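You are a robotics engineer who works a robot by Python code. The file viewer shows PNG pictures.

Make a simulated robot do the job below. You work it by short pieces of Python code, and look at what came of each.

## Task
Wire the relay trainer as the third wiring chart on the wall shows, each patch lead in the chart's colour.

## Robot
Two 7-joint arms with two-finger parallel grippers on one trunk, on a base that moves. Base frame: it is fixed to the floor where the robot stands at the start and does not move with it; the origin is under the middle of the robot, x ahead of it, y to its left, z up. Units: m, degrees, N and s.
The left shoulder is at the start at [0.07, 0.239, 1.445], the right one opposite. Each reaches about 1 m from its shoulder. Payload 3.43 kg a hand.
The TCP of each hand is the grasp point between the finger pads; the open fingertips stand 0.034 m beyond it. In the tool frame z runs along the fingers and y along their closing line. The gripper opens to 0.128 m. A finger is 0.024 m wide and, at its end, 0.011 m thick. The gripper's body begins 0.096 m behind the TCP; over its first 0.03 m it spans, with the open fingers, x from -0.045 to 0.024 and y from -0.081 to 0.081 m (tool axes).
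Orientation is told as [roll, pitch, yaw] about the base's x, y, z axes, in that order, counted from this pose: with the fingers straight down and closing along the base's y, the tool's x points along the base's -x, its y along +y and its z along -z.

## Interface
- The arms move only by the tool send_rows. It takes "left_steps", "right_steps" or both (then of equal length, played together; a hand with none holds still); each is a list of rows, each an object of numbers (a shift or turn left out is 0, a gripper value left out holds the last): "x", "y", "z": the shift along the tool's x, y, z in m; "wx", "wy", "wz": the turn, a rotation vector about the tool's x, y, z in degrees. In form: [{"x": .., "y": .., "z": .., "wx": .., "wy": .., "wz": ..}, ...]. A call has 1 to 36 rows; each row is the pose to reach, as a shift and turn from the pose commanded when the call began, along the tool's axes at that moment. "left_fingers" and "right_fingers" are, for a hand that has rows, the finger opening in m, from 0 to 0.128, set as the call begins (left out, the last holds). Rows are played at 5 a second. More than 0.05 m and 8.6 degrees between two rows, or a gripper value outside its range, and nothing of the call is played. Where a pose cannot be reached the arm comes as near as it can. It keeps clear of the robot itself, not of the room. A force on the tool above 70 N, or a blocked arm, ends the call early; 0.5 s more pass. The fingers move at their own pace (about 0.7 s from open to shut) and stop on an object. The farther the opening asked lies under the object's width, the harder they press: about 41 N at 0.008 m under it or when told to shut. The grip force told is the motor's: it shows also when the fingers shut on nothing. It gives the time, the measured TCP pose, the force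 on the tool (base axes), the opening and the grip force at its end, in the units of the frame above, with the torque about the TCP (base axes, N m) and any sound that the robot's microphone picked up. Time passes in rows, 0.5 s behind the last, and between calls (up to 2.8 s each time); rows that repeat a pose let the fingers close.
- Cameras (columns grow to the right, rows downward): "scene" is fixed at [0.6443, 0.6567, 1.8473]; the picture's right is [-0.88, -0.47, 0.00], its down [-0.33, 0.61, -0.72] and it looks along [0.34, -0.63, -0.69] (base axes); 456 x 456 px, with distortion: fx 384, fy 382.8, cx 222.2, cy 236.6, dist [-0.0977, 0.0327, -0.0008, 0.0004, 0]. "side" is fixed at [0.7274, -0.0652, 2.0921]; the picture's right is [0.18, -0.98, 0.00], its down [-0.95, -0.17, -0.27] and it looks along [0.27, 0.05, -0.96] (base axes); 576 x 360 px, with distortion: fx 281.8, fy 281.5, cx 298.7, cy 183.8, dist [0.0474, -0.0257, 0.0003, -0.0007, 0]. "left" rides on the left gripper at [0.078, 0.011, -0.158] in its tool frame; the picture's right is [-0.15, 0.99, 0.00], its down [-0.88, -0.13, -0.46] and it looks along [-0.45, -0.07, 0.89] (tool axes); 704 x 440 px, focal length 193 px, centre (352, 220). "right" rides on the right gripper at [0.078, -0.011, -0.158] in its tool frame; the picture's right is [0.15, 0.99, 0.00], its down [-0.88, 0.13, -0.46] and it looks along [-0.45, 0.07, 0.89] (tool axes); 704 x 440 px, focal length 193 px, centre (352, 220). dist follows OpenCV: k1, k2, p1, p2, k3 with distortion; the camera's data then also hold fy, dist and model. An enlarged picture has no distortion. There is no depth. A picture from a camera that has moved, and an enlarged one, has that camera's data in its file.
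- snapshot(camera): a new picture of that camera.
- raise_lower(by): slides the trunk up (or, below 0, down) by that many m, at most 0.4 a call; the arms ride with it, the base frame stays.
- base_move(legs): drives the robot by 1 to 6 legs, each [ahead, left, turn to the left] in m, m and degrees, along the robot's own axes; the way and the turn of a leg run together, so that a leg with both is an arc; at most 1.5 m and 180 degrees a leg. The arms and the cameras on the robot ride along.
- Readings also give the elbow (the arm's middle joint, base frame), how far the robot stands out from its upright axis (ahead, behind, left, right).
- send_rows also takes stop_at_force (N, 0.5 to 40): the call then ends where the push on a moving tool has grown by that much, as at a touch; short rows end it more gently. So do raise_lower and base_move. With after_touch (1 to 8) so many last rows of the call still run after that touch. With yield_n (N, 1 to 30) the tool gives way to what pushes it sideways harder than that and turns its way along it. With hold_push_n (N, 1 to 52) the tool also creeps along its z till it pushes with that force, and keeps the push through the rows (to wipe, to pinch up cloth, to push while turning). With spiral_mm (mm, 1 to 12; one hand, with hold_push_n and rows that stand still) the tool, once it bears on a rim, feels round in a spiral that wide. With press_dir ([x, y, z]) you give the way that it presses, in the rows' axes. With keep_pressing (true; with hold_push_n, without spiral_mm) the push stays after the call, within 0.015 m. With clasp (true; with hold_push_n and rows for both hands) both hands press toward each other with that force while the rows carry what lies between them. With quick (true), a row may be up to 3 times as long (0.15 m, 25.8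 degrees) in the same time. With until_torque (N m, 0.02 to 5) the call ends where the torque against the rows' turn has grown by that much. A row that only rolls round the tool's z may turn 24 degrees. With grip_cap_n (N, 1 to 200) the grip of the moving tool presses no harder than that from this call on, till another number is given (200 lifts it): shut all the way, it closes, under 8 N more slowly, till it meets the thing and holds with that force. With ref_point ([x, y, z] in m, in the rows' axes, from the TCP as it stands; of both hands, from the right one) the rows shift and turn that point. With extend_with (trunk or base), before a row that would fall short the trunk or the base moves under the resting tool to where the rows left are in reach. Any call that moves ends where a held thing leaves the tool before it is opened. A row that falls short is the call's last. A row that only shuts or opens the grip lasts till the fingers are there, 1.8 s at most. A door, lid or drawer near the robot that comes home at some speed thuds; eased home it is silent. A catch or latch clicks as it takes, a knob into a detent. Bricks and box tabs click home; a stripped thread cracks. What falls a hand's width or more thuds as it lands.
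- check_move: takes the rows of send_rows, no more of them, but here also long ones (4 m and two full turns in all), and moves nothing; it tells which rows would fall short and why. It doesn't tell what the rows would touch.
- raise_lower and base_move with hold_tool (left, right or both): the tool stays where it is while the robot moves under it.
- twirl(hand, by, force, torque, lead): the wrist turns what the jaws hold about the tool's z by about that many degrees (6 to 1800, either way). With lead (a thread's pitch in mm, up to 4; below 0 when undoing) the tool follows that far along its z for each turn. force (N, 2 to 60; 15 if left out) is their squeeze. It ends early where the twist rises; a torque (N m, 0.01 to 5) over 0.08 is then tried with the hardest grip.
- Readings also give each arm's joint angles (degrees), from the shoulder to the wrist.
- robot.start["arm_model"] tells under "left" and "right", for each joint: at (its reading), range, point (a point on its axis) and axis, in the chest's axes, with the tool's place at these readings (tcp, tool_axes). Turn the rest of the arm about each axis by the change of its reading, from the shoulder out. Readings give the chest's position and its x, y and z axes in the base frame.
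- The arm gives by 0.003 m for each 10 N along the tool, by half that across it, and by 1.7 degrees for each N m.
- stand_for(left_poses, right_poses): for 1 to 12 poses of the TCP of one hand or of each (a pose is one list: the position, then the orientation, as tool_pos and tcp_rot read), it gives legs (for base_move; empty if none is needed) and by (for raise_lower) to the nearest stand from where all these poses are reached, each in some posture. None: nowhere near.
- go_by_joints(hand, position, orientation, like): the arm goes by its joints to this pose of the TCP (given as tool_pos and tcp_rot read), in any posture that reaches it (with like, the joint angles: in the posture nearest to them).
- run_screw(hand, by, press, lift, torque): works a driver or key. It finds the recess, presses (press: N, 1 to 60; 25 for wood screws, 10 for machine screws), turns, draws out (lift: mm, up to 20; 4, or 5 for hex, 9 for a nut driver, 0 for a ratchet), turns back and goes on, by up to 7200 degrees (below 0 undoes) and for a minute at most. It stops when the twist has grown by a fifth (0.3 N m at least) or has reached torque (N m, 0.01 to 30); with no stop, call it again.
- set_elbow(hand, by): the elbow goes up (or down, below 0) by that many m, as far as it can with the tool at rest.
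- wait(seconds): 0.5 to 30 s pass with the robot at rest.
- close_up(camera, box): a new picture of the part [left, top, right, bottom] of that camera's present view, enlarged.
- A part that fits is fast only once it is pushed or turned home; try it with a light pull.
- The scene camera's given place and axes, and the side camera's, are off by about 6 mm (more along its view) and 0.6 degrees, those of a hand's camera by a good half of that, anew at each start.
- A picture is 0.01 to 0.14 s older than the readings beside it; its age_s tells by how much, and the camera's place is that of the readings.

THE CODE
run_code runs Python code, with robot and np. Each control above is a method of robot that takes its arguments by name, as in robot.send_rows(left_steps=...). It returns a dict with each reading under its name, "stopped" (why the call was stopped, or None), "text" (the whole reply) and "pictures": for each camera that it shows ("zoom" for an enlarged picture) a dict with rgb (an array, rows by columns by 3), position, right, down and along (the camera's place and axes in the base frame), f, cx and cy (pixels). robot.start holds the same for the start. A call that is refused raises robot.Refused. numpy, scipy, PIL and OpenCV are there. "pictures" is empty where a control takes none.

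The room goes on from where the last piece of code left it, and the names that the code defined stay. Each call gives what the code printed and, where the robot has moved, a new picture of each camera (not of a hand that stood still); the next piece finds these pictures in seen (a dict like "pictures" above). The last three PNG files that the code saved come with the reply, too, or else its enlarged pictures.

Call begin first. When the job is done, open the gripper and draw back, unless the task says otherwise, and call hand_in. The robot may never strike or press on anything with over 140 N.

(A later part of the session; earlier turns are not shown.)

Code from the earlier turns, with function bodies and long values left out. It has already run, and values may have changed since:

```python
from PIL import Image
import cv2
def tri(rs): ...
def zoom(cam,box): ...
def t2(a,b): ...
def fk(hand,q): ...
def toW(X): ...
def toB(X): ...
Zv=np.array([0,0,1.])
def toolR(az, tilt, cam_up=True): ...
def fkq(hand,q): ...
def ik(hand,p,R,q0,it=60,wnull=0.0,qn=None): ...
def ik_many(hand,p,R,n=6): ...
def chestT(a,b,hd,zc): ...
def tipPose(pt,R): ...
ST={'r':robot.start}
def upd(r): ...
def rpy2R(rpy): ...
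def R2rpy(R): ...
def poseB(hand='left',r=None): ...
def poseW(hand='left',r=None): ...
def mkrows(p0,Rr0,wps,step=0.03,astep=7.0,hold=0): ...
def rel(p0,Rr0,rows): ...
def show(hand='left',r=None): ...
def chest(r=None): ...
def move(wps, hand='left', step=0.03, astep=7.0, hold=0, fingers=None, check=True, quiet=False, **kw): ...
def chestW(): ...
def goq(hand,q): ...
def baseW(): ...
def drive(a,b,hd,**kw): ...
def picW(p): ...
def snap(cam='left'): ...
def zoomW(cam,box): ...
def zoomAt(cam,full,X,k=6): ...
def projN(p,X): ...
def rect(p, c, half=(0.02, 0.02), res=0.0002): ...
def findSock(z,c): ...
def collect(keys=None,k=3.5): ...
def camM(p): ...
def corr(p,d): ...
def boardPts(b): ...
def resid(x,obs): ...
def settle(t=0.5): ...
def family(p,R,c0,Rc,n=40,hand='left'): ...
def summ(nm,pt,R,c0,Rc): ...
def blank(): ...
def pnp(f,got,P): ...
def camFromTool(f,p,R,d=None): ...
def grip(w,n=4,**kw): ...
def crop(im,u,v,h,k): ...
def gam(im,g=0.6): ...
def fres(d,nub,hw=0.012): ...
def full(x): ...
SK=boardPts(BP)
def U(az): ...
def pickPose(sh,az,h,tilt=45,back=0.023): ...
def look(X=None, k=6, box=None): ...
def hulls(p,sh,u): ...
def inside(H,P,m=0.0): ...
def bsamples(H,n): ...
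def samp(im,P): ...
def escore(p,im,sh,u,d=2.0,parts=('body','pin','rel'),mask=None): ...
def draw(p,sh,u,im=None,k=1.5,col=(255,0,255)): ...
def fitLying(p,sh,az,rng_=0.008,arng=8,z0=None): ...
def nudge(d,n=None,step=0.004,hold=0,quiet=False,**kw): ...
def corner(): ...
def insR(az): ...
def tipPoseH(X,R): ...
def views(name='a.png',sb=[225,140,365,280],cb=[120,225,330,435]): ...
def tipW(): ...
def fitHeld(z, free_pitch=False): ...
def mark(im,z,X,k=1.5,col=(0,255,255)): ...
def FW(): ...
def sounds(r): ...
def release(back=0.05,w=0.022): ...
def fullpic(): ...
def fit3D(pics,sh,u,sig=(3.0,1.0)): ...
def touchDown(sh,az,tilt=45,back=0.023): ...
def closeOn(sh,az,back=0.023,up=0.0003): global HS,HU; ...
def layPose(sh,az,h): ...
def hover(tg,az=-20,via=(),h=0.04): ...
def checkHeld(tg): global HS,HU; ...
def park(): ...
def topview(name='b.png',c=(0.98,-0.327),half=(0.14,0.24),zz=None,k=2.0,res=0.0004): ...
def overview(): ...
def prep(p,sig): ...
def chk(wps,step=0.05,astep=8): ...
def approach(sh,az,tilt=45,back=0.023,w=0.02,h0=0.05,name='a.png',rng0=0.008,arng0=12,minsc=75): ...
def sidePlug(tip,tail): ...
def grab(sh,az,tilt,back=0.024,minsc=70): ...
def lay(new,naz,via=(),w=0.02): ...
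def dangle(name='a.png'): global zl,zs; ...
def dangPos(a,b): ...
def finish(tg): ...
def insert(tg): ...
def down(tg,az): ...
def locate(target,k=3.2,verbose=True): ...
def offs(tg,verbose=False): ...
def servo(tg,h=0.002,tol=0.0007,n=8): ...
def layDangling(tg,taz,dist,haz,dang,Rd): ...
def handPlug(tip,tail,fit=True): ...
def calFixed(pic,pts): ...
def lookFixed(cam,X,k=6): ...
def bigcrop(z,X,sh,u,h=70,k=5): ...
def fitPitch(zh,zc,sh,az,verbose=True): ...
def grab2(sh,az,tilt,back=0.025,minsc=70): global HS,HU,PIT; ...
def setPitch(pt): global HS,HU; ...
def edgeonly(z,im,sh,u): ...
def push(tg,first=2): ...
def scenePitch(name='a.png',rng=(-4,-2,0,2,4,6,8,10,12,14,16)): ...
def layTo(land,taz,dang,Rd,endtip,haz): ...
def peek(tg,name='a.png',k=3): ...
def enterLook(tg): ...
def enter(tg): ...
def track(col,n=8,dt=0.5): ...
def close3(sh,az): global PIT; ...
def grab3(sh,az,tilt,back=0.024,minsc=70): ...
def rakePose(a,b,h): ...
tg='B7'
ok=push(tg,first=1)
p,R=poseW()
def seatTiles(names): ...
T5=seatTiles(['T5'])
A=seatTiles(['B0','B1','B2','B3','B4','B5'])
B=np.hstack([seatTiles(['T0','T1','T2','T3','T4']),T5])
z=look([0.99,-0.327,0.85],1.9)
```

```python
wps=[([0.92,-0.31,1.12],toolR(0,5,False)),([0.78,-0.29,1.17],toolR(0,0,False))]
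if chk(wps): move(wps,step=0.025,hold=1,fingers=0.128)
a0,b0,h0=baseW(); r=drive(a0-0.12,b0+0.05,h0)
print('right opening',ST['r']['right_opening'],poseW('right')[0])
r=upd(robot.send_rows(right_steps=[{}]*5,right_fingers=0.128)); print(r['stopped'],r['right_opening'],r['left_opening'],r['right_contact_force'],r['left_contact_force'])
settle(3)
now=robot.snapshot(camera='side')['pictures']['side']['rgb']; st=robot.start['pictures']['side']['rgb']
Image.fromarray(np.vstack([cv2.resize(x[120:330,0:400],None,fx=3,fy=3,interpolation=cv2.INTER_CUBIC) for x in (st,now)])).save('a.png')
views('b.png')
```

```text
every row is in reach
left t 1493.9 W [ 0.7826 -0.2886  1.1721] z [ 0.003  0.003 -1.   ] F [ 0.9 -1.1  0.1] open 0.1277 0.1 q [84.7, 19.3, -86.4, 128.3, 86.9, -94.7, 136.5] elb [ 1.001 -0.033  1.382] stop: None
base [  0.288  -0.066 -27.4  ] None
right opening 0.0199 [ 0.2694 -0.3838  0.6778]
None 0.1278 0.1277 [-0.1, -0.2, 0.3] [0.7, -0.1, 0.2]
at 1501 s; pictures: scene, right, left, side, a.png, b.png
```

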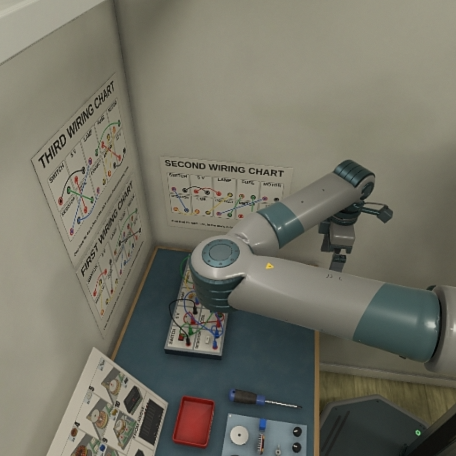

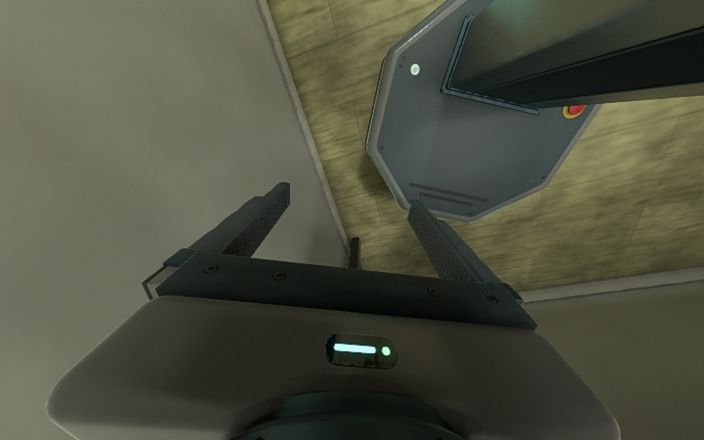

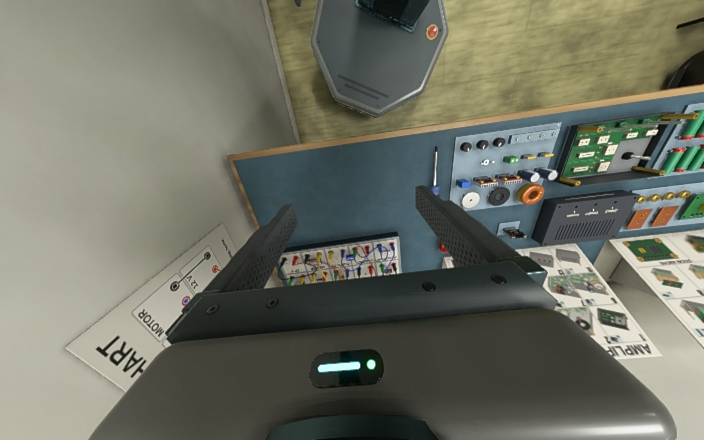

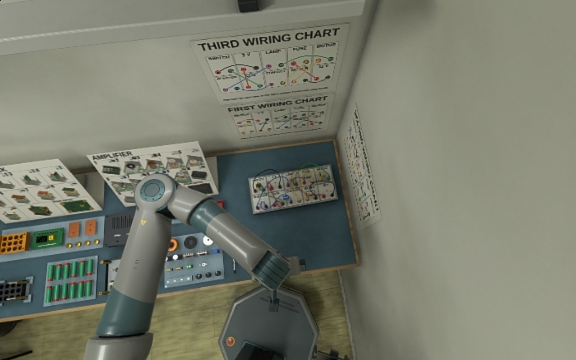

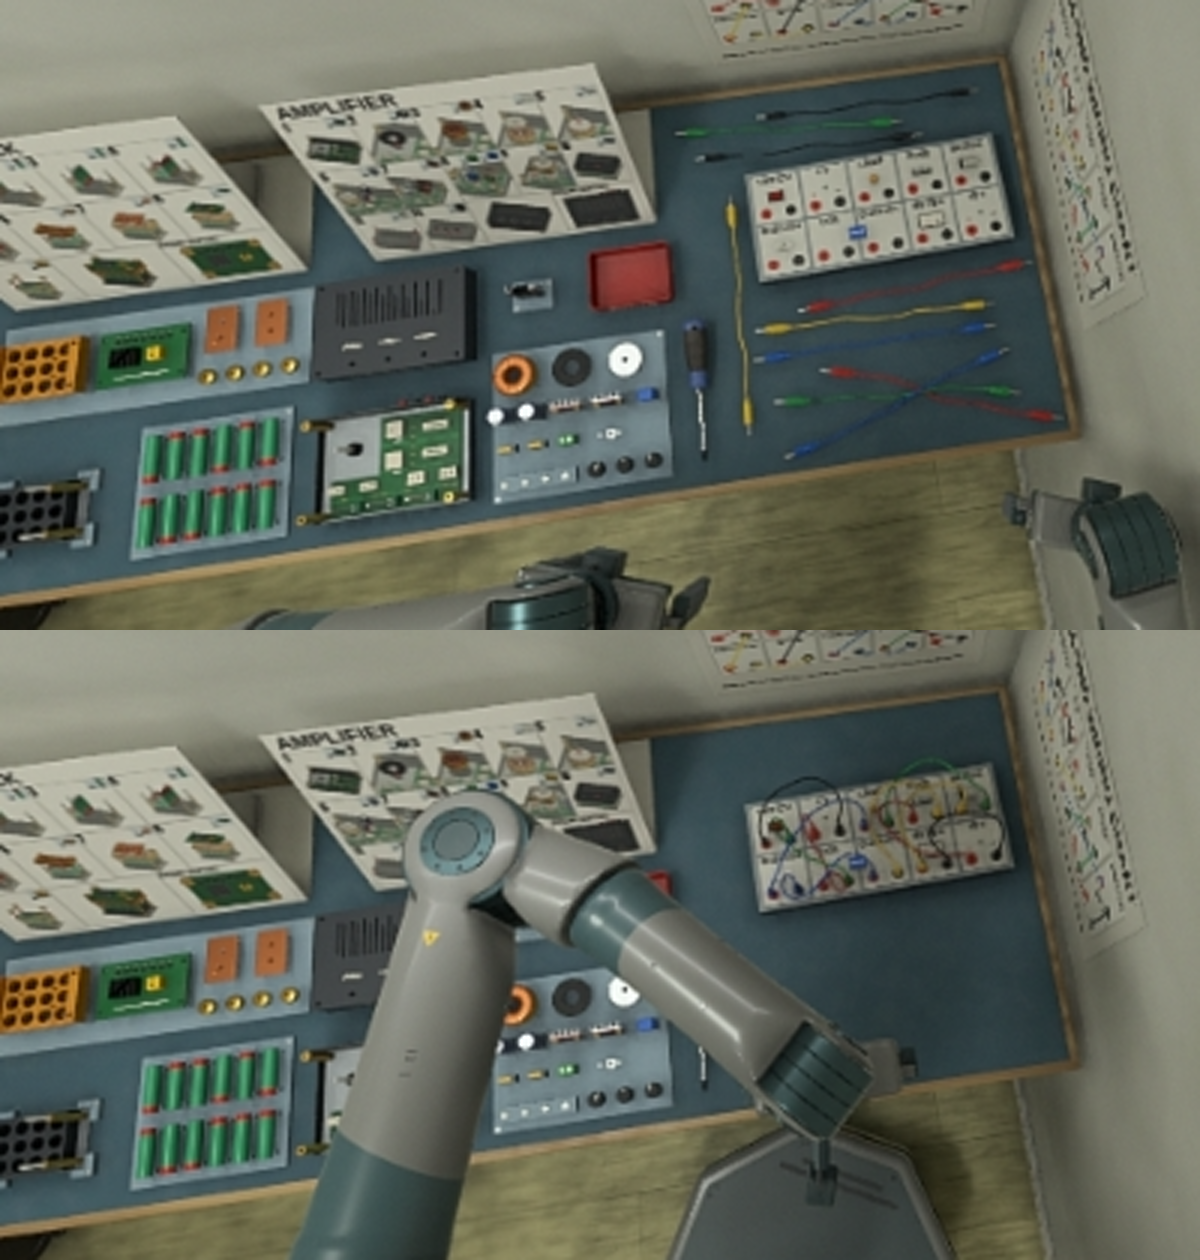

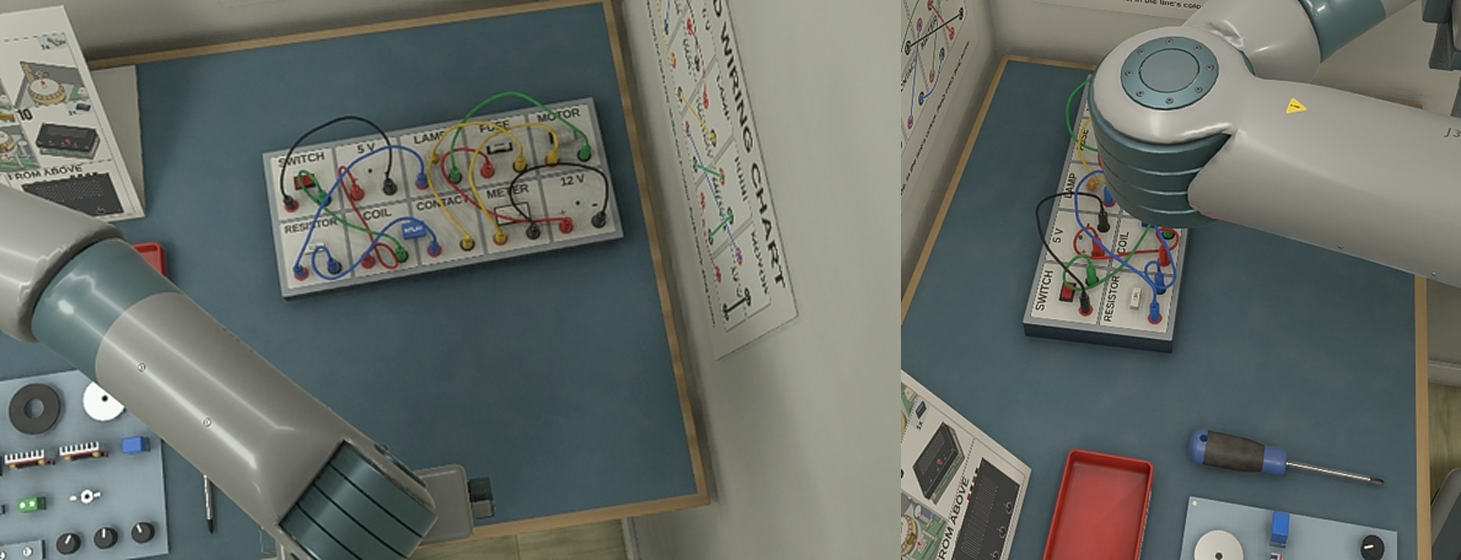

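Request:
hand_in()

```text
Handed in.
```

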